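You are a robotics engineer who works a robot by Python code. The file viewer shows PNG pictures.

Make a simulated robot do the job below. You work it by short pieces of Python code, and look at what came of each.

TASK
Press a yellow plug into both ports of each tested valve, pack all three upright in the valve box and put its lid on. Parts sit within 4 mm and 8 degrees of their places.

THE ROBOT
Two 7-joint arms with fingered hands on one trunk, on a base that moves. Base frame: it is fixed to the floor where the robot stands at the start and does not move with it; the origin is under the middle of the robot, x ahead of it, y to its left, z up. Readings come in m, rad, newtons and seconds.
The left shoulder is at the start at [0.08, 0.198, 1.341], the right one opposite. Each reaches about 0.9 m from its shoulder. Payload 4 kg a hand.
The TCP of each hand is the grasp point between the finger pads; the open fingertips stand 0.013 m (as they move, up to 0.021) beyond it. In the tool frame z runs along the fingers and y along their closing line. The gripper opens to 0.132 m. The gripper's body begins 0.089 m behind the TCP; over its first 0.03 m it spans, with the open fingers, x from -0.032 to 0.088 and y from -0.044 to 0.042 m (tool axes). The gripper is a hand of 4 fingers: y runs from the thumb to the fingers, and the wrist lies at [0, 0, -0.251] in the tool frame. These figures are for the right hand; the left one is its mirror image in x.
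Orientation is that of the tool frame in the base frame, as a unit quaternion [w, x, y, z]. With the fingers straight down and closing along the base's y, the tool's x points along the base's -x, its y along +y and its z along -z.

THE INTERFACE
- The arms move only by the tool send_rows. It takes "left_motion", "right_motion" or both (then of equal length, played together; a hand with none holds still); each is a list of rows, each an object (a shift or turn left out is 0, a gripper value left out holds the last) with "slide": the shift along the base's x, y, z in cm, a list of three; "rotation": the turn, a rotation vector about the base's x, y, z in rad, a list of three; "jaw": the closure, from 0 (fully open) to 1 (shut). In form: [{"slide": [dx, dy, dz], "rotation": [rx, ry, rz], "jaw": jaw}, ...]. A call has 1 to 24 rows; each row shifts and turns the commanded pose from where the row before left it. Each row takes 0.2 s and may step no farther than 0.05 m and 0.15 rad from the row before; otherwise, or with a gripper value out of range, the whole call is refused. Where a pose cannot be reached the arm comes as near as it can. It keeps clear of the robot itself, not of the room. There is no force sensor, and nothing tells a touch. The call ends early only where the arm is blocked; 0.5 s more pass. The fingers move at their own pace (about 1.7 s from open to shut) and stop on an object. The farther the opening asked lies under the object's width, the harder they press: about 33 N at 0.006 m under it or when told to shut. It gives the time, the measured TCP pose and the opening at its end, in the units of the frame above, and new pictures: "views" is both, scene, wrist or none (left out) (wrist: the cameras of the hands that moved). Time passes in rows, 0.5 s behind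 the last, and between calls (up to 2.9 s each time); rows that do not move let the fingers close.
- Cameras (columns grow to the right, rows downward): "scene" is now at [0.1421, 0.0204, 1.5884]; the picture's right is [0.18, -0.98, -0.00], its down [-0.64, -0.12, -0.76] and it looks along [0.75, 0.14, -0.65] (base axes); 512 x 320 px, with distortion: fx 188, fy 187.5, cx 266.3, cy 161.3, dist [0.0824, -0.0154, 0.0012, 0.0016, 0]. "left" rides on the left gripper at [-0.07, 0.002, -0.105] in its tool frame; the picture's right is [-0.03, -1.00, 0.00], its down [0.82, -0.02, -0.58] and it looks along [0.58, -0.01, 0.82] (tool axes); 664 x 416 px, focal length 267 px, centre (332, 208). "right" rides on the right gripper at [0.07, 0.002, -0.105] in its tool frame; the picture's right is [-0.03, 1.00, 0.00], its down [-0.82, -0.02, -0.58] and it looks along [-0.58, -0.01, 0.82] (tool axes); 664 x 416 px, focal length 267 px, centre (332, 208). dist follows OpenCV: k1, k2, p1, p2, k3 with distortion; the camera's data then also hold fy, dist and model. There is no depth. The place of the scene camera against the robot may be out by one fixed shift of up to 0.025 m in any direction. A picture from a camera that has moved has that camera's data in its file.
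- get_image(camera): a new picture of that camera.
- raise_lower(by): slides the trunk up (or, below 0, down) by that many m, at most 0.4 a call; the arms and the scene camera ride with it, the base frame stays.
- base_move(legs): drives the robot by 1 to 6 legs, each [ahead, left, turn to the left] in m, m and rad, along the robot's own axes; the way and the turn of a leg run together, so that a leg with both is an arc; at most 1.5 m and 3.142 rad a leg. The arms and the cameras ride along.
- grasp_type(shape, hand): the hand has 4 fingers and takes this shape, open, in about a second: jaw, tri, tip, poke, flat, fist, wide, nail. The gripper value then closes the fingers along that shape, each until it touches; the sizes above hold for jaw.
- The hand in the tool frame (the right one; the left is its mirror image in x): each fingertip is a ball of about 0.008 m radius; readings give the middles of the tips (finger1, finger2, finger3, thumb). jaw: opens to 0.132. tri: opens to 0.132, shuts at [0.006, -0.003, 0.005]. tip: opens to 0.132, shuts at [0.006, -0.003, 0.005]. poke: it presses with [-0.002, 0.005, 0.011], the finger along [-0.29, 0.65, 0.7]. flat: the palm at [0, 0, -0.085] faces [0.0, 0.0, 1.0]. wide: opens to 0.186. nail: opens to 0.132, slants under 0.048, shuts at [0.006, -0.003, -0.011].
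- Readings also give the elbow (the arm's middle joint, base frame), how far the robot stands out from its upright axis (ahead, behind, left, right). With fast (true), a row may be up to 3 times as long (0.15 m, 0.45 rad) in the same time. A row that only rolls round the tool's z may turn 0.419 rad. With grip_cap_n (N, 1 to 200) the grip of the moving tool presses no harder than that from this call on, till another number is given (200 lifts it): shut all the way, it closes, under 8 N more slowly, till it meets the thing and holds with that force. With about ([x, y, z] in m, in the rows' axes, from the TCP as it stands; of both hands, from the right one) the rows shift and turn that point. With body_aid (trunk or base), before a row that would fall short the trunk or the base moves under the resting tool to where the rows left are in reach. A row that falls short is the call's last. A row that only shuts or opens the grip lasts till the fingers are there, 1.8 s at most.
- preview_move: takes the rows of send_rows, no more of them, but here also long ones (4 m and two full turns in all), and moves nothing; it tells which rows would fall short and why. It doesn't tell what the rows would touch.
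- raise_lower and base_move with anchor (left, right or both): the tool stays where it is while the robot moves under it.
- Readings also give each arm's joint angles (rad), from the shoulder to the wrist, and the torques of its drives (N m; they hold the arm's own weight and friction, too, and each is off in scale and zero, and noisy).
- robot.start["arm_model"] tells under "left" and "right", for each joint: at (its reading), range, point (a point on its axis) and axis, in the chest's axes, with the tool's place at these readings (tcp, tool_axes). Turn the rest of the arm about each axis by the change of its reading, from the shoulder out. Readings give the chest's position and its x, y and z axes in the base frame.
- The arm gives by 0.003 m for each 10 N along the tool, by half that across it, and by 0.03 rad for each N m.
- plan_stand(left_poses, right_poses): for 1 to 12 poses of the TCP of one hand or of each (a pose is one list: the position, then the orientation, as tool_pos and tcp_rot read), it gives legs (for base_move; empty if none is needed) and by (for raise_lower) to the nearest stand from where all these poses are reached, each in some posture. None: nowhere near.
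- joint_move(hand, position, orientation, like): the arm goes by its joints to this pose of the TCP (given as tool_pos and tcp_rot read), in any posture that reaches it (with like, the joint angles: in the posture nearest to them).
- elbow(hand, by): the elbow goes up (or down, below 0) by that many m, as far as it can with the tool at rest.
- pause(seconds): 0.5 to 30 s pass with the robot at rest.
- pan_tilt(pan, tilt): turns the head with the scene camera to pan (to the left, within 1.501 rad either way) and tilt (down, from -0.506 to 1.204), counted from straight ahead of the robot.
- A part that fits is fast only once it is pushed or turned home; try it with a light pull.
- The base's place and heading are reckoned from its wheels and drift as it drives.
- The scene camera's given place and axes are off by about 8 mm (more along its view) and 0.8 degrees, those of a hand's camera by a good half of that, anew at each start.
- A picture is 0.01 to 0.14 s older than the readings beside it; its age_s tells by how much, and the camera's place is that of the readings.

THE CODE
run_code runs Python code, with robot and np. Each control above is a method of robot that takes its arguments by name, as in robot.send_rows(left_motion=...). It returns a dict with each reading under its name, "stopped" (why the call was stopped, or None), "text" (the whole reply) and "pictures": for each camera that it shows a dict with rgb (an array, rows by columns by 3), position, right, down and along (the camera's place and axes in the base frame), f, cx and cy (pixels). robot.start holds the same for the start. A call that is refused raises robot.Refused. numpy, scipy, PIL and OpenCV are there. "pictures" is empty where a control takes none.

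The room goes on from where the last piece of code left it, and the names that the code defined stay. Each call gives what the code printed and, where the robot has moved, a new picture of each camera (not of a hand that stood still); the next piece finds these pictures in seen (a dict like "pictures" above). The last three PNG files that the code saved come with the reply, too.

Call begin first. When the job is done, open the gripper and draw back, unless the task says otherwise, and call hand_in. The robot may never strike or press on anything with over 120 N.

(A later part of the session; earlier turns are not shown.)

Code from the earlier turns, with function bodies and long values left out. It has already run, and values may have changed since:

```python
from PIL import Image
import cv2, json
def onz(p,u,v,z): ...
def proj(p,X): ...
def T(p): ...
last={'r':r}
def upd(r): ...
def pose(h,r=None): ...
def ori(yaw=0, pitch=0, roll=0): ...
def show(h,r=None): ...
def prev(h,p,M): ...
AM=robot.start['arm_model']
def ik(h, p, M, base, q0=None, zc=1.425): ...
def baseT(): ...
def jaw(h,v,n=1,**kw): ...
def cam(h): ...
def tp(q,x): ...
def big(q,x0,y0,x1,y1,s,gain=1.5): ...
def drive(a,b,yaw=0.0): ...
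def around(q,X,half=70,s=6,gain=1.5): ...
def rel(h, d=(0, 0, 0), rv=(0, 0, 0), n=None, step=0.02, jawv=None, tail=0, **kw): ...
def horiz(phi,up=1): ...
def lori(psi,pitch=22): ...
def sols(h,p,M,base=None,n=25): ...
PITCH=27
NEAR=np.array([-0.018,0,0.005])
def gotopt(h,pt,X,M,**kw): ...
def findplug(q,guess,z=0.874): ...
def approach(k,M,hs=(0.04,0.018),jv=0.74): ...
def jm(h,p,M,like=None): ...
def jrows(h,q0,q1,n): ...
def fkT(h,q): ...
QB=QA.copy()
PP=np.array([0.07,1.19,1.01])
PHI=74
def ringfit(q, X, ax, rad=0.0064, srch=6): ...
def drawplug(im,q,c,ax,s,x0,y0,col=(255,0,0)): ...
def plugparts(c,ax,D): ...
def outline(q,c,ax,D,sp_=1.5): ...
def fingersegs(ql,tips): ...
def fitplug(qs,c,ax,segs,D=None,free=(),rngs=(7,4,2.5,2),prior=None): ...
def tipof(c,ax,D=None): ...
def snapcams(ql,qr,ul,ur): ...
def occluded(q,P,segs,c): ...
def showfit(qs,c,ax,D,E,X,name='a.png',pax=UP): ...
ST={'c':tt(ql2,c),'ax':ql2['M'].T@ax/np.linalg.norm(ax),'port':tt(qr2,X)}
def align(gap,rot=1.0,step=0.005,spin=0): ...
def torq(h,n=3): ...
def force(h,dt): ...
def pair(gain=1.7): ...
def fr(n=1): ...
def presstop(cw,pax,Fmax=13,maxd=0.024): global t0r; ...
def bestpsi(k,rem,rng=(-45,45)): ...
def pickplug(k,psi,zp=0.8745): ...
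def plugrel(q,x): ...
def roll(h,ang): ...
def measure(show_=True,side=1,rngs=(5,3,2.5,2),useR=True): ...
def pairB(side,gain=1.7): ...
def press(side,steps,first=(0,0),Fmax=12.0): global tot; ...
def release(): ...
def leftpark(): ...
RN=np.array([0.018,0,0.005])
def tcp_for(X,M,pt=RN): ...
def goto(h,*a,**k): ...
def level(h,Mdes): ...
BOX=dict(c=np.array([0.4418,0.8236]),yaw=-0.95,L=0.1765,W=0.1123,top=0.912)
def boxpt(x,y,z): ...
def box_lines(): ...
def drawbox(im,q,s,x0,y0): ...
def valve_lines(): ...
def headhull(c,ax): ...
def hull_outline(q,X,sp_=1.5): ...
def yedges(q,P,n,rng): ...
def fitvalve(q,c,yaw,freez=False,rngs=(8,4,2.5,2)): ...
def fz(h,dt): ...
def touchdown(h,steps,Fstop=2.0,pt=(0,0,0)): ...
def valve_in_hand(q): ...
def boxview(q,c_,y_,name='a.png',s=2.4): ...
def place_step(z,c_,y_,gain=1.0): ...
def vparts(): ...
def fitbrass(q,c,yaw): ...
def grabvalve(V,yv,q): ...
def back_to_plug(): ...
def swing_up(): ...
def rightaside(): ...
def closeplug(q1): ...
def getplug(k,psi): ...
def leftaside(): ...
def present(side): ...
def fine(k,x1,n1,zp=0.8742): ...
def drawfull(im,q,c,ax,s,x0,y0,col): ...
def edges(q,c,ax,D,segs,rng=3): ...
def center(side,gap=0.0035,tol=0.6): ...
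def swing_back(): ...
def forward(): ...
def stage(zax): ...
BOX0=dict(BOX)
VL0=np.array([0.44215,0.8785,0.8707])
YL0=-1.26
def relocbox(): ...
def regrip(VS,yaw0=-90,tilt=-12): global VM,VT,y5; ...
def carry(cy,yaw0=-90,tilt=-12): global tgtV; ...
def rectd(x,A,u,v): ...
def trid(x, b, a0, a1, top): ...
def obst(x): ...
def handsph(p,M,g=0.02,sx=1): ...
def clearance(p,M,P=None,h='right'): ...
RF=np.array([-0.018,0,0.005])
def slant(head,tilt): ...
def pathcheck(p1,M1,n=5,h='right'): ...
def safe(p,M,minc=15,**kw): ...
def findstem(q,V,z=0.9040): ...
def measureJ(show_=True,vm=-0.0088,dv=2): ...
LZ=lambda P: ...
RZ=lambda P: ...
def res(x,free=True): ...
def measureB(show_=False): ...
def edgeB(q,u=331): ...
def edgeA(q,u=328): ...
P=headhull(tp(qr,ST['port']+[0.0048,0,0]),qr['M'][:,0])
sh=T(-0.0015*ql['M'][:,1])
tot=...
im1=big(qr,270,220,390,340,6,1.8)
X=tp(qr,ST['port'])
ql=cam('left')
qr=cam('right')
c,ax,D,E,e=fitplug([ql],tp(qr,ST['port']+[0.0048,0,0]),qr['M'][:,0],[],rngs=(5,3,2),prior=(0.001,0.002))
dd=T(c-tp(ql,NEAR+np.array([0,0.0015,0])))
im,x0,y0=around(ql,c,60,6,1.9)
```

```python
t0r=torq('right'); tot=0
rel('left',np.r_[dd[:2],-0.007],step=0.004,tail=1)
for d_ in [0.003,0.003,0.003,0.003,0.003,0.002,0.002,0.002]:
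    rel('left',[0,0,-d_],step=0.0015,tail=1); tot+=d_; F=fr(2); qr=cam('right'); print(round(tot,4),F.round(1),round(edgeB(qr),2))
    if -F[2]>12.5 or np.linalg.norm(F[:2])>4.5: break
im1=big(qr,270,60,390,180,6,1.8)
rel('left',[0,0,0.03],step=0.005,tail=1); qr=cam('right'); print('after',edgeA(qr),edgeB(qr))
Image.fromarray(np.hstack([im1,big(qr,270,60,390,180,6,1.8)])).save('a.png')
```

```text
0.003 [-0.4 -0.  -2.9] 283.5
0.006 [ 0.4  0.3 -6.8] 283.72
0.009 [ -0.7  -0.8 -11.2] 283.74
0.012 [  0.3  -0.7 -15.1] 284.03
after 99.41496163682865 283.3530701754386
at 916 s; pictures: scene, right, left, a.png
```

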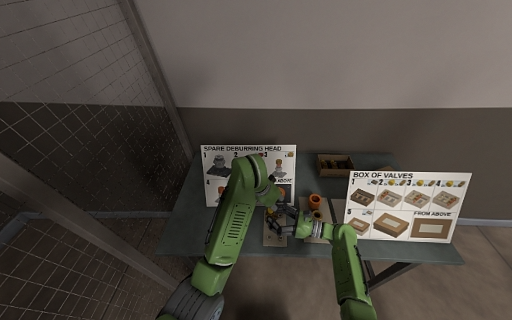

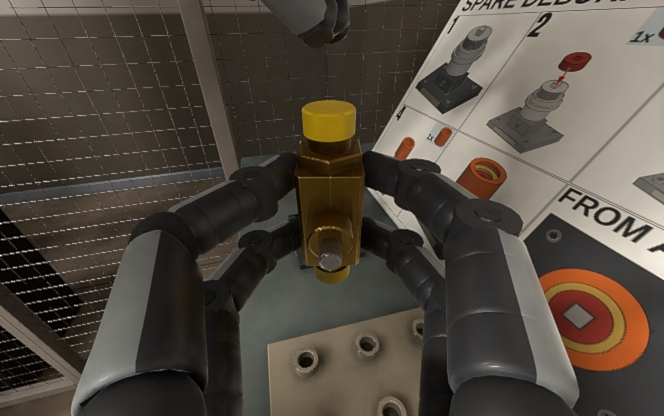

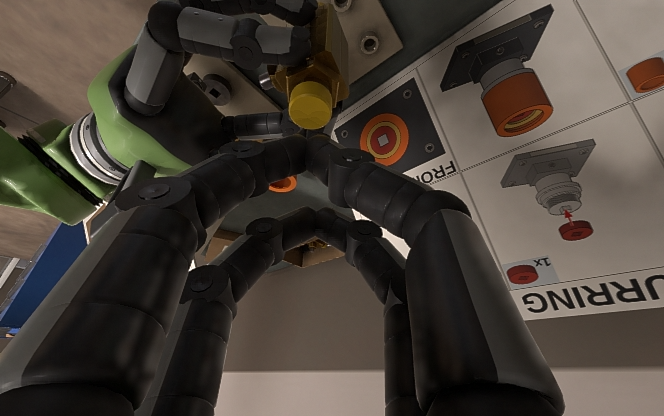

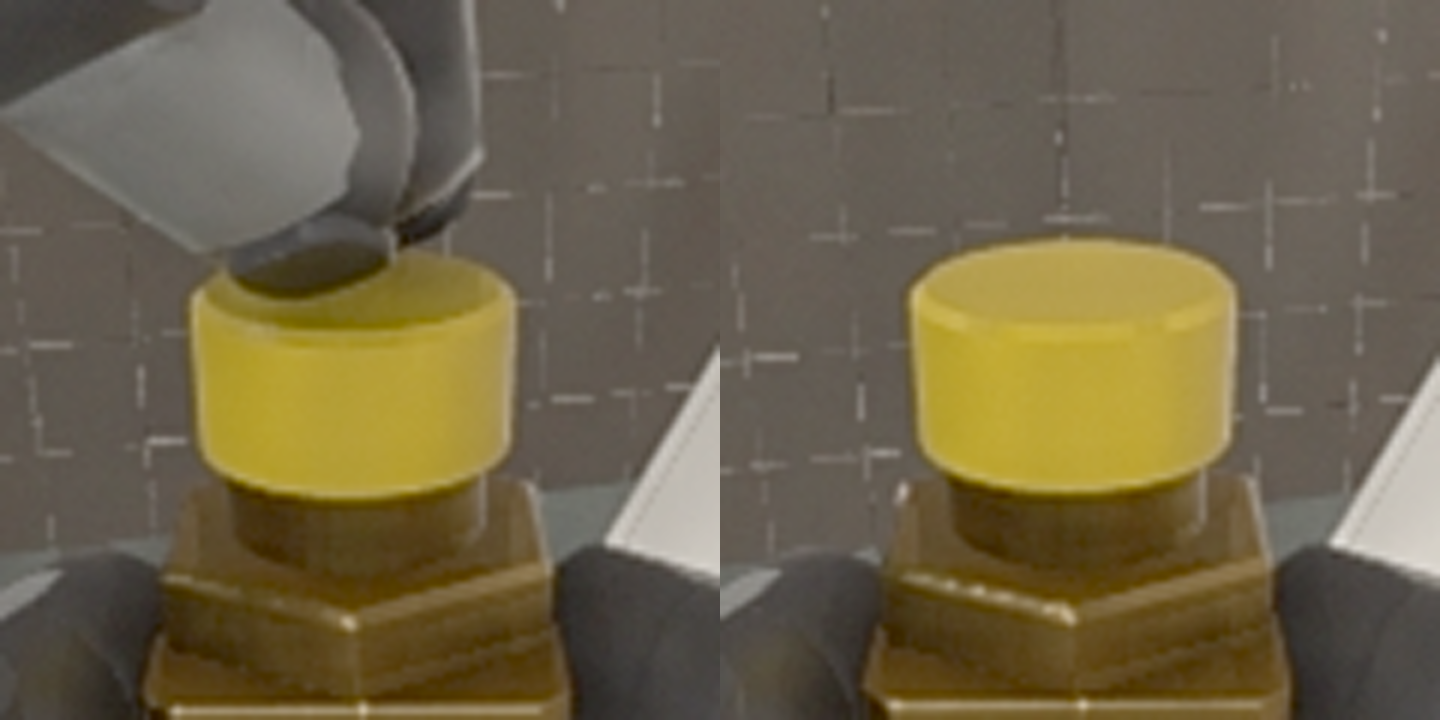

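```python
rel('left',[0,.03,.01]); leftpark()
b=baseT(); o=np.array([b[0]+0.4156,b[1]-1.2134,0])
goto('right',o+[0.07,1.15,1.25],horiz(PHI,1),quiet=True)
p,M,_=fkT('right',QB); goto('right',p,M,quiet=True)
q=np.array(last['r']['right_joint angles']); qa=q.copy(); qa[5]=0.9
rows=jrows('right',q,qa,14); t=robot.preview_move(right_motion=rows)['text']
assert t.startswith('every'),t
upd(robot.send_rows(right_motion=rows))
q=np.array(last['r']['right_joint angles']); assert q[5]>0.3
qe=np.array([0.2,-0.45,1.007,1.95,2.423,2.363,0.36]); print(fkT('right',qe)[0])
rows=jrows('right',q,qe,12); t=robot.preview_move(right_motion=rows)['text']; assert t.startswith('every'),t
upd(robot.send_rows(right_motion=rows)); show('right')
print(last['r']['text'])
```

```text
left T [-0.0179  1.4359  1.097 ] z-axis [ 0.4989  0.0065 -0.8666] y-axis [ 0.0034 -1.     -0.0055] open 0.0522 q [0.122, -0.593, 0.644, 2.307, 2.342, 2.323, 0.621] stopped None
[0.0707 0.9753 1.1834]
right T [0.0716 0.9741 1.178 ] z-axis [ 0.6114  0.0373 -0.7905] y-axis [-0.19    0.9766 -0.1009] open 0.0257 q [0.199, -0.689, 1.319, 1.756, 2.552, 2.159, 0.475] stopped None
t: 932.3
left_tool_pos: [1.2702, 0.6711, 1.0966]
left_tcp_rot: [0.131, 0.825, -0.503, 0.222]
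left_opening: 0.0522
left_shape: jaw
left_fingertips: [[-0.0174, 0.0338, 0.0051], [0.0186, 0.0334, 0.0045], [0.0185, -0.0335, 0.0047], [-0.0187, -0.0346, 0.0046]]
left_joint angles: [0.12, -0.579, 0.644, 2.314, 2.316, 2.358, 0.599]
left_joint torques: [0.63, 4.47, 6.45, 4.04, -0.07, -0.04, -0.02]
left_elbow: [1.0767, 0.9834, 1.1187]
right_tool_pos: [0.8995, 0.3807, 1.178]
right_tcp_rot: [0.267, 0.399, 0.858, -0.183]
right_opening: 0.0257
right_shape: jaw
right_fingertips: [[0.0185, 0.0171, 0.0054], [-0.0178, 0.0171, 0.0045], [-0.0182, -0.0193, 0.0052], [0.0196, -0.0188, 0.0037]]
right_joint angles: [0.199, -0.689, 1.319, 1.756, 2.552, 2.159, 0.475]
right_joint torques: [-1.16, 8.11, 12.29, 8.29, 0.17, -0.71, -0.04]
right_elbow: [0.7584, 0.7423, 1.1817]
right joints allow a turn about the tool's z of: [2.967, 0.0]
trunk travel left (down, up): [-0.835, 0.005]
robot x, y, heading: [0.8892, 0.9274, -1.098]
stands out: [0.521, 0.275, 0.291, 0.308]
chest position: [0.8909, 0.9221, 1.4247]
chest axes: [[0.4561, -0.8899, -0.0011], [0.8899, 0.4561, 0.0002], [0.0003, -0.0011, 1.0]]
head pan, tilt: [0.002, 0.799]
at 932 s; pictures: scene, right, left
```

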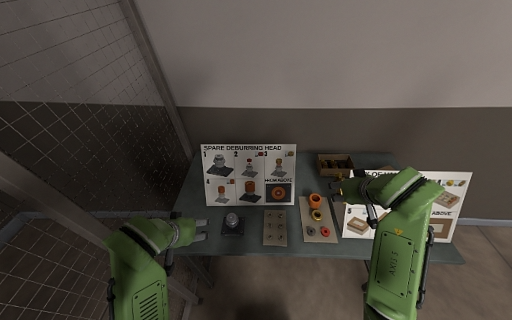

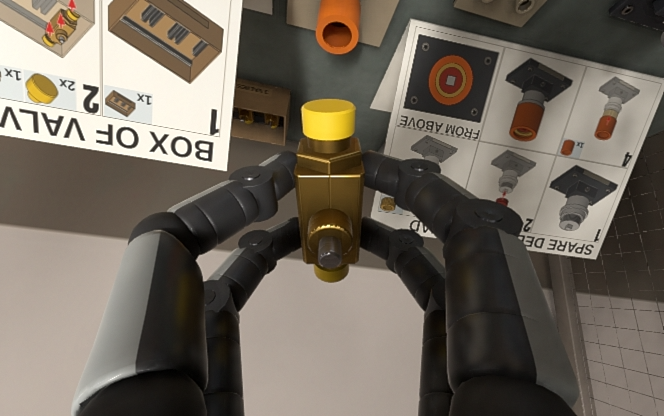

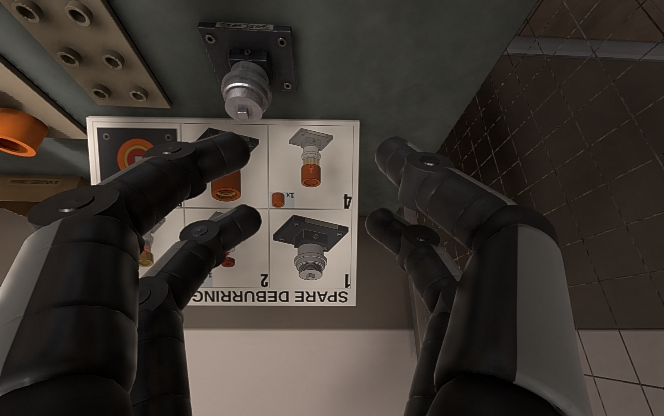

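```python
print(np.array(AM['right']['range']).round(2)); print(np.array(AM['right']['point']).round(3))
print(BOX, BOX0, VL0, YL0, RN, RF)
print(robot.start['text'][:1500])
import os; print(os.listdir('.'))
```

```text
[[-1.87  1.87]
 [-1.15  2.16]
 [-0.45  1.66]
 [ 0.03  2.57]
 [-2.86  2.86]
 [-2.86  2.86]
 [-3.    3.  ]]
[[ 0.078 -0.198  0.1  ]
 [ 0.078 -0.198  0.   ]
 [-0.034 -0.192 -0.124]
 [ 0.118 -0.199 -0.203]
 [ 0.221 -0.204 -0.189]
 [ 0.403 -0.214 -0.091]
 [ 0.404 -0.214 -0.161]]
{'c': array([0.4423, 0.8256]), 'yaw': np.float64(-0.8866882038621398), 'L': 0.1765, 'W': 0.1123, 'top': 0.912} {'c': array([0.4418, 0.8236]), 'yaw': -0.95, 'L': 0.1765, 'W': 0.1123, 'top': 0.912} [0.4421 0.8785 0.8707] -1.26 [0.018 0.    0.005] [-0.018  0.     0.005]
t: 0.0
left_tool_pos: [0.4106, 0.2047, 0.9979]
left_tcp_rot: [0.0, 0.0, 1.0, -0.001]
left_opening: 0.1319
left_shape: jaw
left_fingertips: [[-0.0174, 0.0739, 0.0053], [0.0179, 0.0732, 0.0047], [0.0174, -0.0741, 0.0042], [-0.018, -0.0745, 0.0056]]
left_joint angles: [0.023, -0.731, 1.634, 1.148, 1.883, 2.824, -2.852]
left_joint torques: [0.68, 7.94, 11.81, 3.98, -0.12, 0.15, 0.02]
left_elbow: [0.121, 0.1986, 1.1424]
right_tool_pos: [0.4055, -0.2136, 0.9974]
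right_tcp_rot: [-0.001, 0.0, 1.0, 0.001]
right_opening: 0.1318
right_shape: jaw
right_fingertips: [[0.0186, 0.0741, 0.0047], [-0.0183, 0.0738, 0.0047], [-0.0184, -0.0746, 0.0047], [0.018, -0.0736, 0.0052]]
right_joint angles: [0.049, -0.74, 1.618, 1.182, 1.847, 2.861, 0.227]
right_joint torques: [-0.76, 6.79, 11.6, 6.93, -0.06, 0.05, -0.06]
right_elbow: [0.1199, -0.2, 1.1365]
trunk travel left (down, up): [-0.75, 0.09]
robot x, y, heading: [-0.0009, 0.0014, -0.0]
stands out: [0.505, 0.275, 0.288, 0.296]
chest position: [0.0008, -0.0007, 1.34]
chest axes: [[1.0, 0.0, -0.0012], [0.0, 1.0, 0.0], [0.0012, 0.0, 1.0]]
head pan, tilt: [0.183, 0.702]
['now.json', '.link', '.new', 'a.png', '.mark', 'c.png', '.shown', 'printed.txt', 'pics', 'b.png']
at 932 s; pictures: none, as the robot has not moved
```

```python
def tst(name,p,o,base,zc=1.425,q0=None):
    M=ori(*o); q,e1,e2,P=ik('right',p,M,base,q0 if q0 is not None else np.array([0.1,-0.2,1.2,1.1,2.0,2.5,0.3]),zc)
    print(name,base,q.round(2),round(e1,3),round(e2,3),'elb',P[3].round(2),clearance(np.array(p),M,P)); return q
for base in [(0.08,0.15,80),(0.12,0.13,90),(0.05,0.12,70)]:
    for zc in (1.425,1.36):
        print('zc',zc)
        tst('stage',[0.33,0.75,0.872],(0,0,0),base,zc)
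        tst('regrip',[0.33,0.77,0.90],(90,0,10),base,zc)
        tst('cradle',[0.442,0.79,0.905],(90,0,10),base,zc)
        tst('lid',[0.36,0.59,0.868],(115,0,0),base,zc)
        tst('lid up',[0.36,0.59,0.98],(115,0,0),base,zc)
        tst('lidbox',[0.442,0.826,0.91],(90,0,0),base,zc)
```

```text
zc 1.425
stage (0.08, 0.15, 80) [-0.1   0.77  0.1   0.49  2.66  1.62  2.58] 0.0 0.0 elb [0.31 0.46 1.22] box:fing 23 table:fing 29 g1:cam 53 card1:wrist 68
regrip (0.08, 0.15, 80) [-0.1   0.49  0.39  0.64  2.68  1.61  1.01] 0.0 0.0 elb [0.31 0.42 1.2 ] box:fing 11 table:fing 54 card1:elbow 64 g1:fing 67
cradle (0.08, 0.15, 80) [0.1  0.83 0.11 0.45 2.77 1.45 0.87] 0.0 0.0 elb [0.36 0.46 1.24] box:fing -3 table:fing 59 wall:fing 81 card1:elbow 128
lid (0.08, 0.15, 80) [ 0.   -0.17  0.79  1.    2.5   1.97  0.31] 0.0 0.0 elb [0.31 0.29 1.14] table:fing 25 card1:fore 84 box:fing 97 wall:fing 159
lid up (0.08, 0.15, 80) [ 0.   -0.27  1.08  1.07  2.23  2.4   0.05] 0.0 0.0 elb [0.31 0.29 1.17] card1:fore 98 box:fing 133 table:fing 137 wall:fing 159
lidbox (0.08, 0.15, 80) [ 0.06  1.16 -0.21  0.33  2.76  1.35  0.95] 0.025 0.137 elb [0.36 0.5  1.29] box:fing 5 table:fing 67 wall:fing 81 card1:fore 160
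zc 1.36
stage (0.08, 0.15, 80) [-0.1   0.61  0.32  0.66  2.51  1.95  2.43] 0.0 0.0 elb [0.31 0.44 1.15] box:fing 23 table:fing 29 card1:elbow 37 g1:cam 53
regrip (0.08, 0.15, 80) [-0.1   0.42  0.55  0.74  2.57  1.86  0.9 ] 0.0 0.0 elb [0.31 0.42 1.14] box:fing 11 card1:elbow 42 table:fing 54 g1:fing 67
cradle (0.08, 0.15, 80) [0.1  0.68 0.36 0.58 2.65 1.74 0.76] 0.0 0.0 elb [0.36 0.45 1.18] box:fing -3 table:fing 59 wall:fing 81 card1:elbow 93
lid (0.08, 0.15, 80) [ 0.   -0.24  0.94  1.07  2.35  2.22  0.17] 0.0 0.0 elb [0.31 0.29 1.09] table:fing 25 card1:fore 87 box:fing 97 wall:fing 159
lid up (0.08, 0.15, 80) [ 0.   -0.33  1.35  0.95  2.08  2.6  -0.11] 0.0 0.0 elb [0.31 0.3  1.14] card1:fore 91 box:fing 133 table:fing 137 wall:fing 159
lidbox (0.08, 0.15, 80) [ 0.06  1.26 -0.21  0.33  2.69  1.54  0.88] 0.015 0.084 elb [0.36 0.51 1.26] box:fing 5 table:fing 67 wall:fing 81 card1:elbow 139
zc 1.425
stage (0.12, 0.13, 90) [0.02 0.61 0.23 0.59 2.62 1.72 2.59] 0.0 0.0 elb [0.32 0.45 1.2 ] box:fing 23 table:fing 29 g1:cam 53 card1:wrist 68
regrip (0.12, 0.13, 90) [0.02 0.38 0.47 0.71 2.65 1.66 1.05] 0.0 0.0 elb [0.32 0.42 1.19] box:fing 11 table:fing 54 g1:fing 67 card1:wrist 71
cradle (0.12, 0.13, 90) [0.23 0.61 0.31 0.57 2.72 1.57 0.87] 0.0 0.0 elb [0.37 0.45 1.21] box:fing -3 table:fing 59 wall:fing 81 card1:elbow 122
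lid (0.12, 0.13, 90) [ 0.11 -0.25  0.81  1.06  2.49  1.99  0.37] 0.0 0.0 elb [0.33 0.29 1.14] table:fing 25 card1:fore 93 box:fing 97 wall:fing 159
lid up (0.12, 0.13, 90) [ 0.11 -0.35  1.11  1.14  2.22  2.42  0.1 ] 0.0 0.0 elb [0.33 0.29 1.17] card1:palm 104 box:fing 133 table:fing 137 wall:fing 159
lidbox (0.12, 0.13, 90) [ 0.2   1.16 -0.21  0.33  2.74  1.41  0.97] 0.016 0.089 elb [0.38 0.51 1.29] box:fing 5 table:fing 67 wall:fing 81 card1:fore 171
zc 1.36
stage (0.12, 0.13, 90) [0.02 0.5  0.4  0.74 2.47 2.02 2.45] 0.0 0.0 elb [0.32 0.44 1.14] box:fing 23 table:fing 29 card1:elbow 49 g1:cam 53
regrip (0.12, 0.13, 90) [0.02 0.33 0.61 0.8  2.53 1.9  0.93] 0.0 0.0 elb [0.32 0.42 1.13] box:fing 11 table:fing 54 card1:elbow 56 g1:fing 67
cradle (0.12, 0.13, 90) [0.23 0.52 0.49 0.67 2.61 1.82 0.77] 0.0 0.0 elb [0.37 0.45 1.16] box:fing -3 table:fing 59 wall:fing 81 card1:elbow 100
lid (0.12, 0.13, 90) [ 0.11 -0.32  0.96  1.14  2.34  2.24  0.22] 0.0 0.0 elb [0.33 0.29 1.09] table:fing 25 card1:fore 96 box:fing 97 wall:fing 159
lid up (0.12, 0.13, 90) [ 0.11 -0.42  1.39  1.01  2.06  2.62 -0.06] 0.0 0.0 elb [0.33 0.3  1.14] card1:fore 101 box:fing 133 table:fing 137 wall:fing 159
lidbox (0.12, 0.13, 90) [ 0.2   1.26 -0.21  0.33  2.66  1.61  0.89] 0.006 0.034 elb [0.38 0.53 1.26] box:fing 5 table:fing 67 wall:fing 81 card1:elbow 151
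zc 1.425
stage (0.05, 0.12, 70) [-0.24  1.1  -0.21  0.33  2.78  1.29  2.67] 0.023 0.121 elb [0.29 0.43 1.27] box:fing 23 table:fing 29 g1:cam 53 card1:wrist 63
regrip (0.05, 0.12, 70) [-0.24  1.13 -0.21  0.33  2.83  1.21  1.12] 0.009 0.045 elb [0.3  0.43 1.28] box:fing 11 table:fing 54 g1:fing 67 card1:wrist 69
cradle (0.05, 0.12, 70) [-0.08  1.12 -0.21  0.37  2.84  1.16  0.98] 0.029 0.129 elb [0.34 0.42 1.28] box:fing -3 table:fing 59 wall:fing 81 card1:fore 141
lid (0.05, 0.12, 70) [-0.14  0.16  0.61  0.77  2.55  1.87  0.33] 0.0 0.0 elb [0.3  0.29 1.16] table:fing 25 card1:fore 80 box:fing 97 wall:fing 159
lid up (0.05, 0.12, 70) [-0.14  0.07  0.9   0.86  2.31  2.29  0.09] 0.0 0.0 elb [0.3  0.29 1.19] card1:fore 99 box:fing 133 table:fing 137 wall:fing 159
lidbox (0.05, 0.12, 70) [-0.1   1.17 -0.21  0.33  2.82  1.17  1.  ] 0.06 0.289 elb [0.34 0.43 1.29] box:fing 5 table:fing 67 wall:fing 81 card1:fore 145
zc 1.36
stage (0.05, 0.12, 70) [-0.24  1.2  -0.21  0.33  2.71  1.5   2.6 ] 0.01 0.059 elb [0.3  0.44 1.24] box:fing 23 table:fing 29 g1:cam 53 card1:wrist 66
regrip (0.05, 0.12, 70) [-0.24  1.    0.04  0.42  2.71  1.53  1.01] 0.0 0.0 elb [0.3  0.43 1.22] box:fing 11 table:fing 54 card1:fore 66 g1:fing 67
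cradle (0.05, 0.12, 70) [-0.07  1.24 -0.21  0.33  2.82  1.32  0.91] 0.015 0.078 elb [0.35 0.44 1.25] box:fing -3 table:fing 59 wall:fing 81 card1:elbow 128
lid (0.05, 0.12, 70) [-0.14  0.09  0.78  0.84  2.41  2.12  0.2 ] 0.0 0.0 elb [0.3  0.29 1.11] table:fing 25 card1:fore 81 box:fing 97 wall:fing 159
lid up (0.05, 0.12, 70) [-0.14  0.05  1.1   0.79  2.15  2.51 -0.07] 0.0 0.0 elb [0.3  0.3  1.16] card1:fore 90 box:fing 133 table:fing 137 wall:fing 159
lidbox (0.05, 0.12, 70) [-0.1   1.27 -0.21  0.33  2.76  1.34  0.94] 0.046 0.246 elb [0.34 0.44 1.26] box:fing 5 table:fing 67 wall:fing 81 card1:elbow 127
at 932 s; pictures: none, as the robot has not moved
```

```python
drive(-0.54,1.213)
upd(robot.pan_tilt(pan=-1.2,tilt=0.9))
sc=last['r']['pictures']['scene']; Image.fromarray(cv2.resize(sc['rgb'],None,fx=2,fy=2,interpolation=cv2.INTER_CUBIC)).save('a.png')
print(last['r']['stands out'])
```

```text
base None [-0.5335  1.213   0.0573]
[0.521, 0.275, 0.291, 0.308]
at 936 s; pictures: scene, right, left, a.png
```

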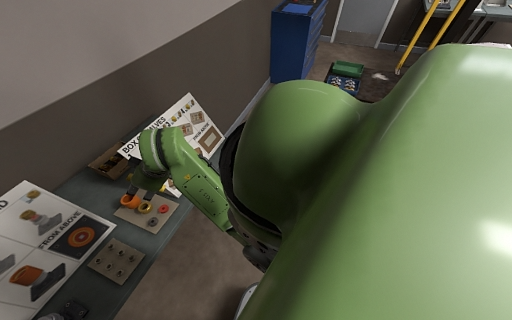

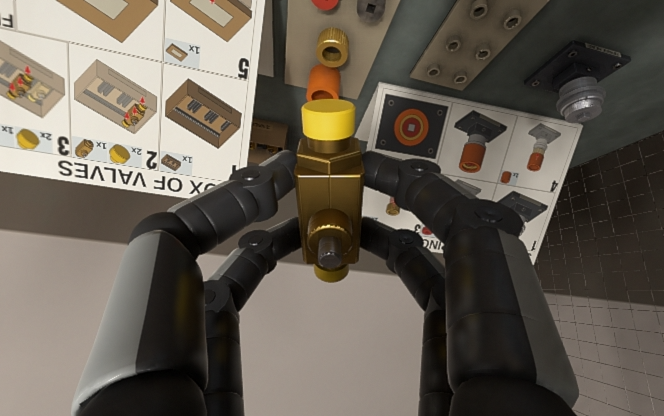

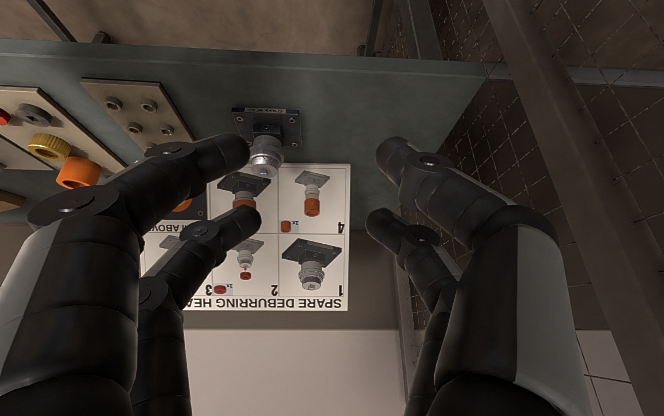

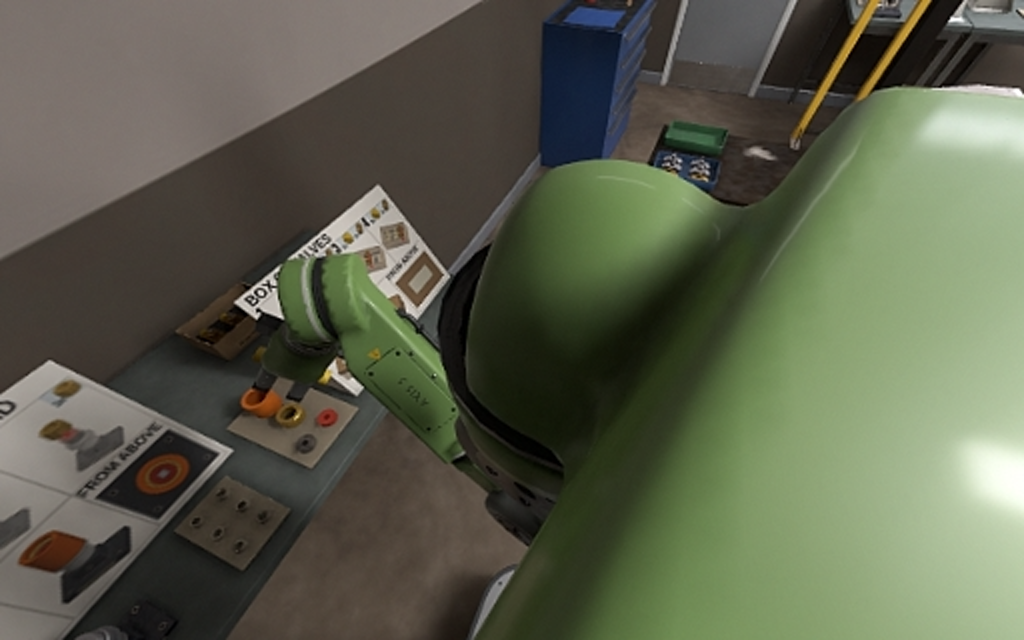

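```python
upd(robot.pan_tilt(pan=0,tilt=0.8))
drive(-0.54,0.75)
sc=last['r']['pictures']['scene']; Image.fromarray(big(sc,230,120,430,280,6,1.2)).save('b.png')
drive(-0.54,0.115)
sc=last['r']['pictures']['scene']; Image.fromarray(cv2.resize(sc['rgb'],None,fx=2,fy=2,interpolation=cv2.INTER_CUBIC)).save('a.png')
```

```text
base None [-0.5392  0.7573 -0.2292]
base None [-0.5402  0.1347 -0.0573]
at 945 s; pictures: scene, right, left, b.png, a.png
```

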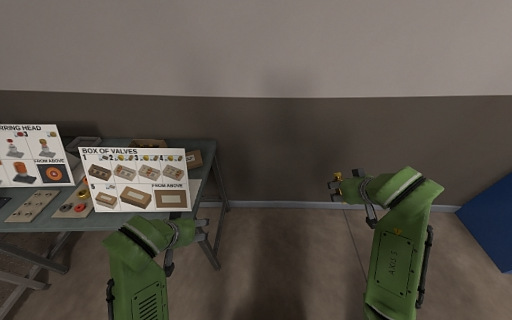

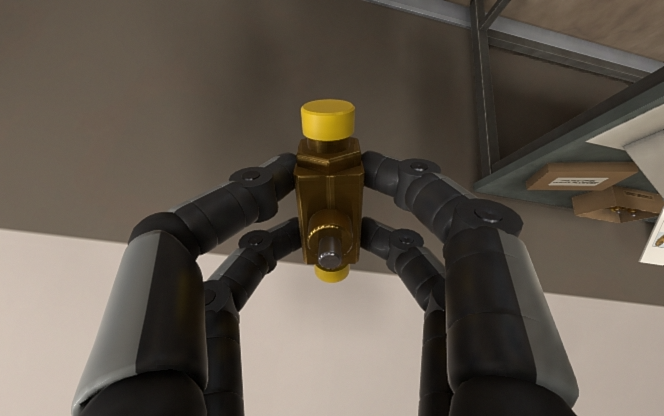

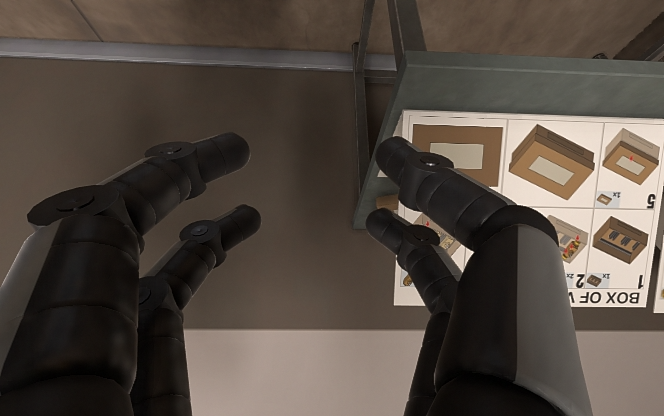

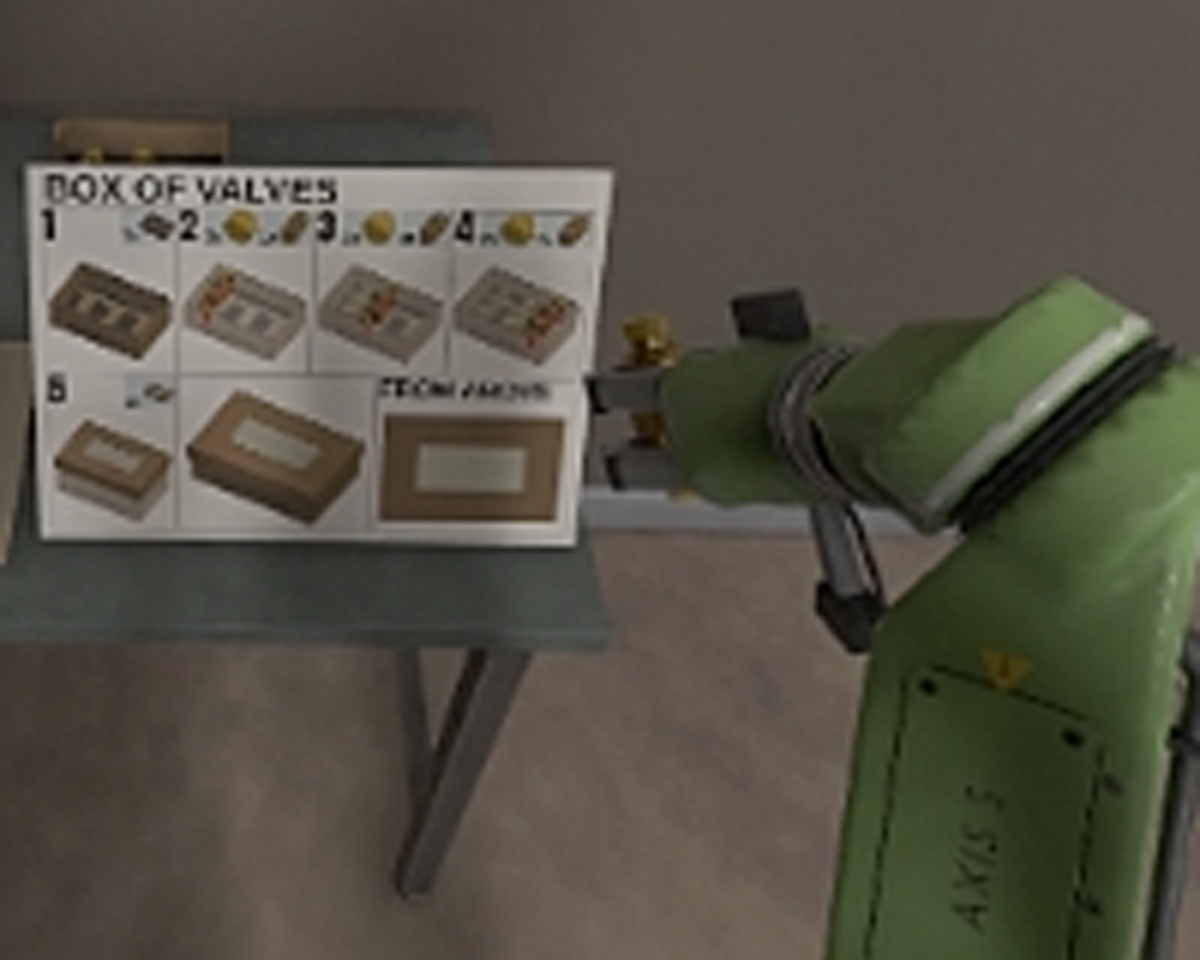

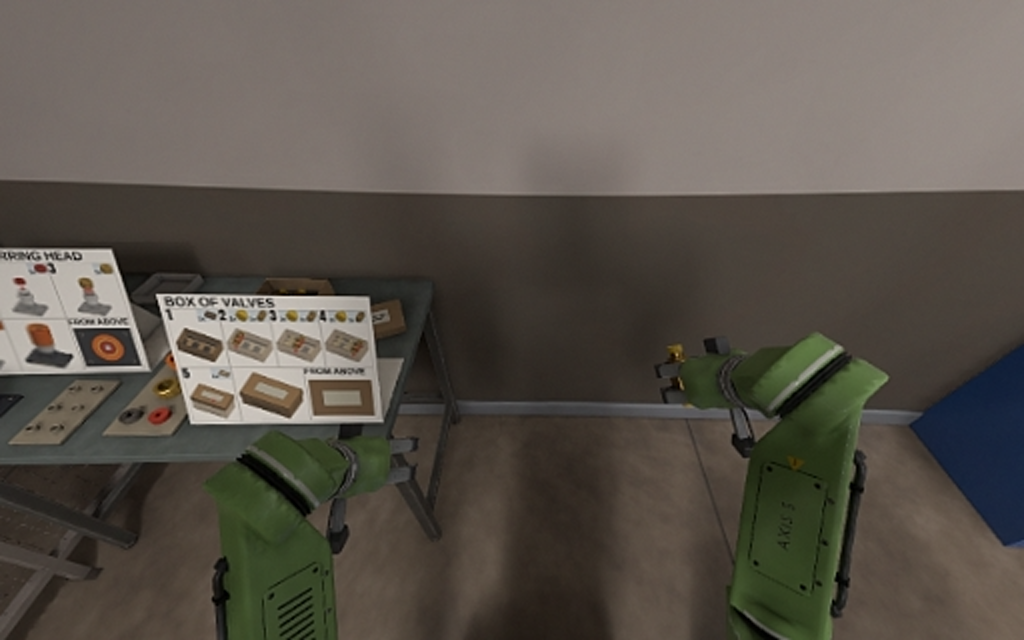

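```python
upd(robot.pan_tilt(pan=-0.9,tilt=0.7))
sc=last['r']['pictures']['scene']; im=cv2.resize(sc['rgb'],None,fx=2,fy=2,interpolation=cv2.INTER_CUBIC); Image.fromarray(im).save('b.png')
upd(robot.pan_tilt(pan=0,tilt=0.9))
drive(-0.22,0.09)
drive(*baseT()[:2],45); drive(*baseT()[:2],90)
sc=last['r']['pictures']['scene']; Image.fromarray(cv2.resize(sc['rgb'],None,fx=2,fy=2,interpolation=cv2.INTER_CUBIC)).save('a.png')
show('left'); show('right'); print(last['r']['stands out'])
```

```text
base None [-0.2241  0.0889  0.5157]
base None [-0.2271  0.0904 46.1231]
base None [-0.2263  0.0883 91.7878]
left T [-0.4615  0.4809  1.0962] z-axis [-0.0195  0.4995 -0.8661] y-axis [ 0.9995  0.0297 -0.0054] open 0.0522 q [0.122, -0.578, 0.642, 2.314, 2.318, 2.358, 0.599] stopped None
right T [-0.0022  0.5845  1.1803] z-axis [-0.0548  0.6097 -0.7907] y-axis [-0.9708 -0.2177 -0.1005] open 0.0258 q [0.197, -0.689, 1.319, 1.754, 2.55, 2.159, 0.475] stopped None
[0.521, 0.275, 0.291, 0.307]
at 956 s; pictures: scene, right, left, b.png, a.png
```

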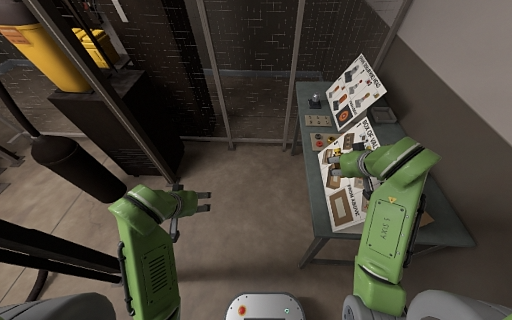

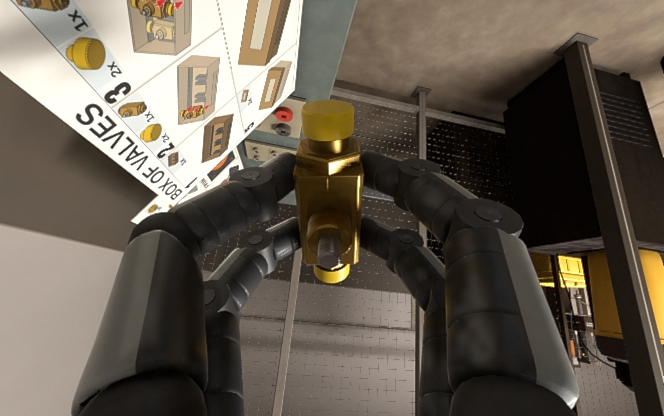

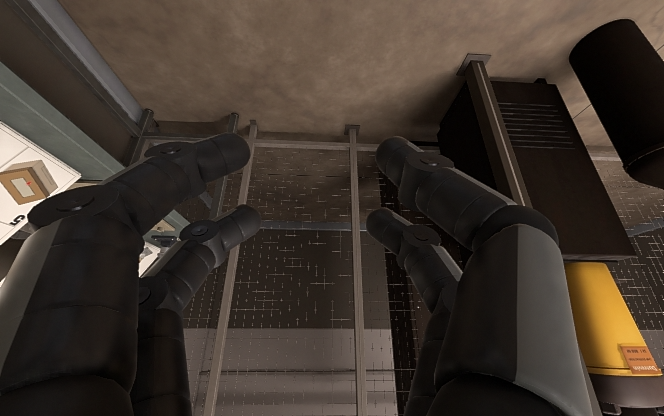

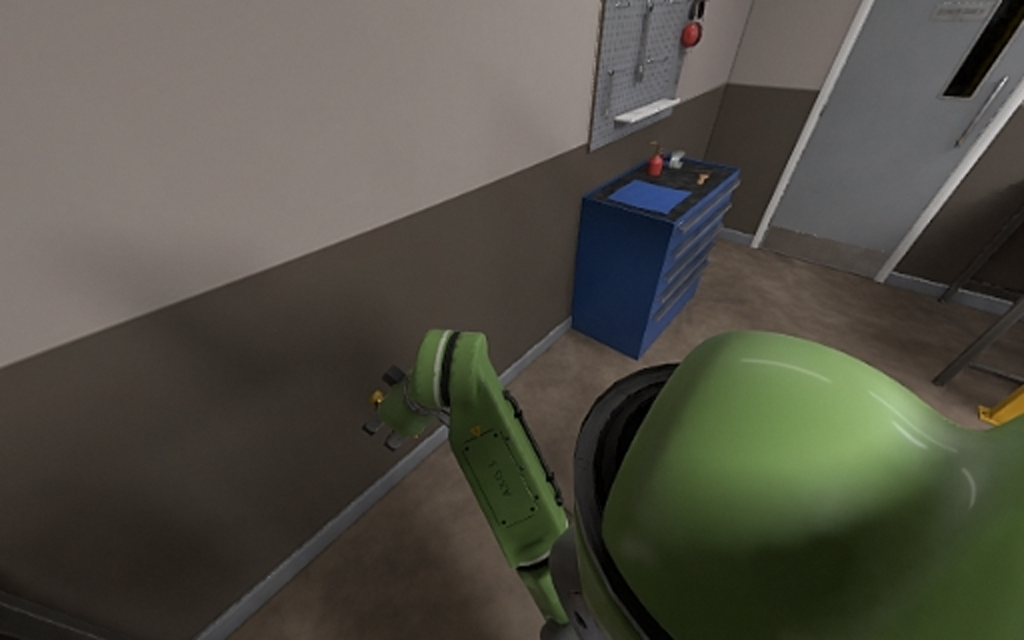

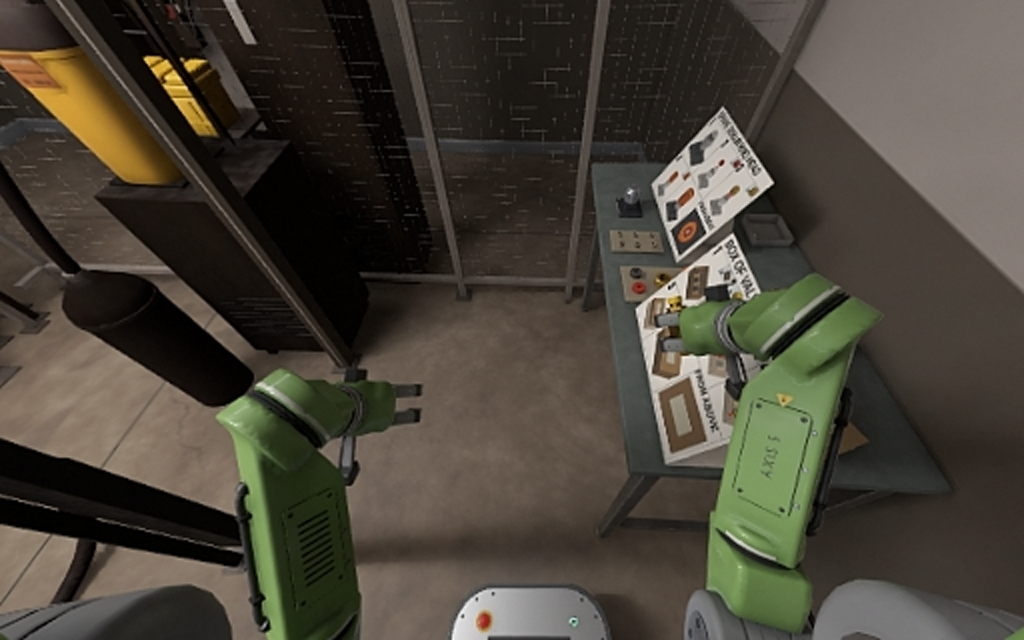

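```python
p,M=pose('right'); p=T(p)
print(prev('right',p+[0,0.03,0.07],M))
goto('right',p+[0,0.03,0.07],M)
drive(0.14,0.09,90)
upd(robot.pan_tilt(pan=-0.2,tilt=1.15))
sc=last['r']['pictures']['scene']; Image.fromarray(cv2.resize(sc['rgb'],None,fx=2,fy=2,interpolation=cv2.INTER_CUBIC)).save('a.png')
show('left'); show('right'); print(last['r']['stands out'])
```

```text
every row is in reach
right fingertips at the last pose, as now bent (base frame): [[0.527, 0.287, 1.233], [0.547, 0.307, 1.256], [0.57, 0.279, 1.259], [0.549, 0.259, 1.237]]
right T [-0.0034  0.6159  1.2504] z-axis [-0.0548  0.6097 -0.7907] y-axis [-0.9708 -0.2177 -0.1005] open 0.0257 q [0.175, -0.49, 1.515, 1.504, 2.382, 2.4, 0.354] stopped None
base None [ 0.1444  0.083  89.496 ]
left T [-0.0756  0.4856  1.098 ] z-axis [-0.0044  0.5003 -0.8659] y-axis [ 0.9999 -0.0057 -0.0084] open 0.0522 q [0.12, -0.579, 0.642, 2.314, 2.318, 2.358, 0.6] stopped None
right T [0.3861 0.6016 1.2499] z-axis [-0.0317  0.6112 -0.7908] y-axis [-0.9784 -0.1806 -0.1004] open 0.0255 q [0.175, -0.494, 1.513, 1.51, 2.384, 2.4, 0.354] stopped None
[0.552, 0.275, 0.291, 0.307]
at 962 s; pictures: scene, right, left, a.png
```

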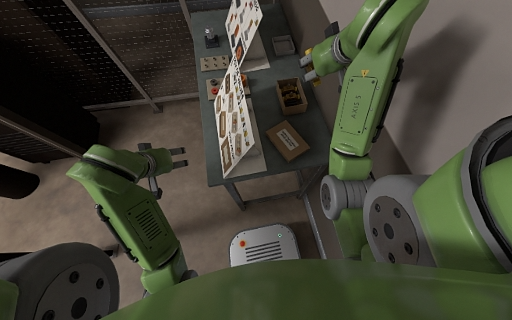

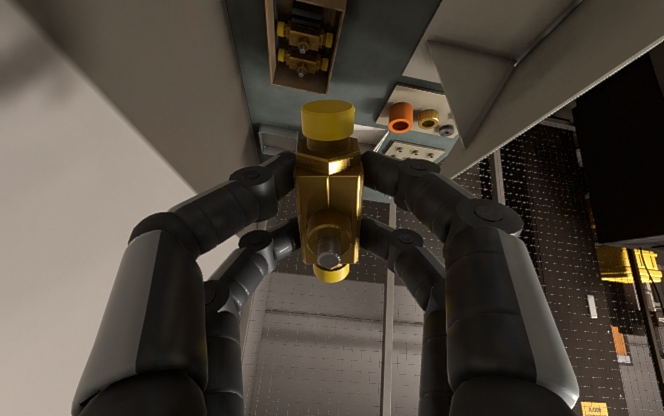

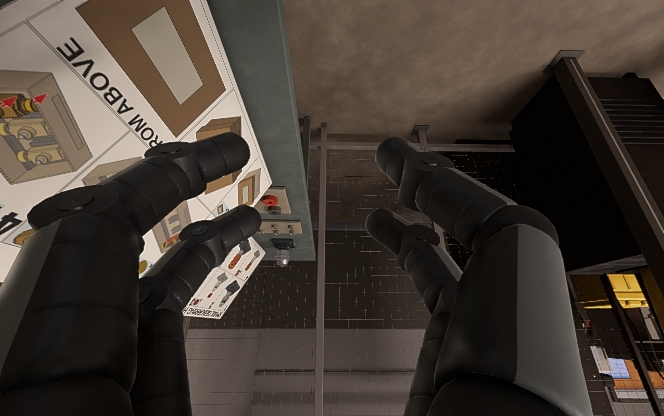

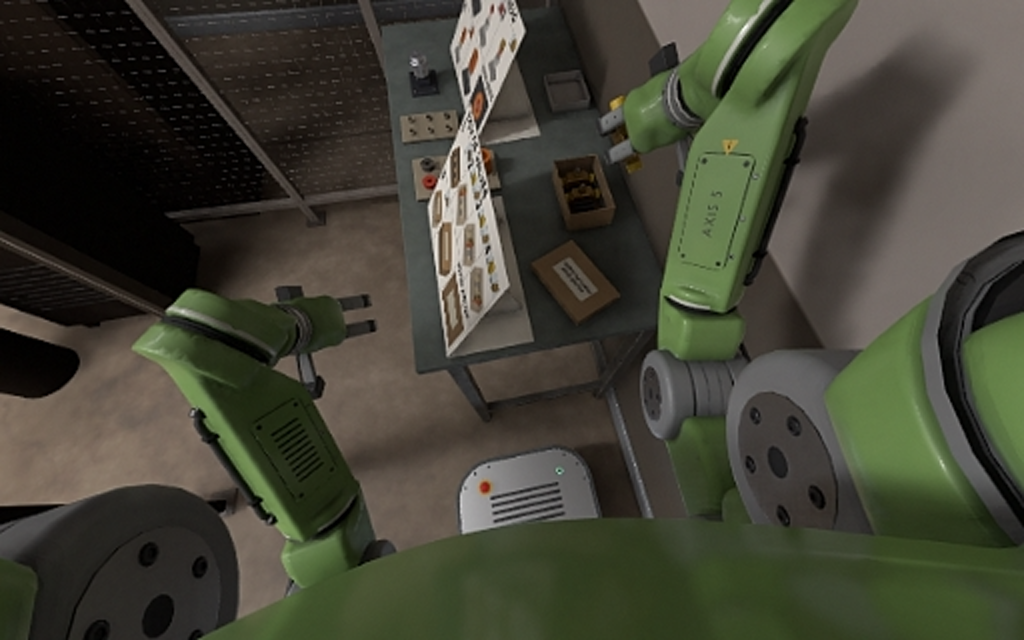

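```python
sc=last['r']['pictures']['scene']
for n,u,zs in [('leg1',(487,420),[0]),('leg2',(600,398),[0]),('rail',(545,400),[0.1,0.15]),('basefront',(530,451),[0.2,0.3,0.35]),('base l',(458,510),[0.3]),('base r',(597,495),[0.3]),('tabcorner',(415,371),[0.85]),('wallfloor',(630,480),[0]),('tab back',(640,215),[0.85]),('lid1',(571,241),[0.872]),('lid2',(619,295),[0.872]),('lid3',(577,321),[0.872]),('lid4',(531,263),[0.872]),('box1',(553,162),[0.912]),('box2',(598,155),[0.912]),('box3',(614,207),[0.912]),('box4',(565,215),[0.912])]:
    print(n,[T(onz(sc,u[0]/2,u[1]/2,z)).round(3) for z in zs])
print(baseT())
```

```text
leg1 [array([0.028, 0.503, 0.   ])]
leg2 [array([0.522, 0.495, 0.   ])]
rail [array([0.279, 0.514, 0.1  ]), array([0.275, 0.503, 0.15 ])]
basefront [array([0.179, 0.326, 0.2  ]), array([0.177, 0.316, 0.3  ]), array([0.177, 0.312, 0.35 ])]
base l [array([-0.077,  0.196,  0.3  ])]
base r [array([0.359, 0.147, 0.3  ])]
tabcorner [array([-0.037,  0.474,  0.85 ])]
wallfloor [array([0.545, 0.162, 0.   ])]
tab back [array([0.565, 0.775, 0.85 ])]
lid1 [array([0.367, 0.719, 0.872])]
lid2 [array([0.437, 0.551, 0.872])]
lid3 [array([0.327, 0.508, 0.872])]
lid4 [array([0.258, 0.677, 0.872])]
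box1 [array([0.37 , 0.937, 0.912])]
box2 [array([0.487, 0.935, 0.912])]
box3 [array([0.48 , 0.765, 0.912])]
box4 [array([0.36 , 0.767, 0.912])]
[ 0.1442  0.0829 89.496 ]
at 962 s; pictures: none, as the robot has not moved
```

```python
drive(0.15,0.185,90)
safe(np.array([0.39,0.72,1.12]),ori(90,0,10))
safe(np.array([0.38,0.74,1.03]),ori(90,0,0))
show('right'); print(last['r']['chest position'])
q=cam('right'); im=big(q,0,0,664,416,2,1.5); drawbox(im,q,2,0,0); Image.fromarray(im).save('a.png')
```

```text
base None [ 0.1539  0.1935 90.069 ]
[0.3908 0.7137 1.1225] min  | now card1:fing 132 wall:fing 132 g1:fing 211 box:fing 218
[0.3831 0.7401 1.0292] min  | now card1:elbow 112 box:fing 124 wall:fing 140 g1:fing 161
right T [0.3831 0.7401 1.0292] z-axis [-0.0034  0.0029 -1.    ] y-axis [-1.     -0.0045  0.0034] open 0.0255 q [0.077, 0.016, 1.098, 0.798, 2.197, 2.452, 0.543] stopped None
[0.2398, -0.0449, 1.425]
at 968 s; pictures: scene, right, left, a.png
```

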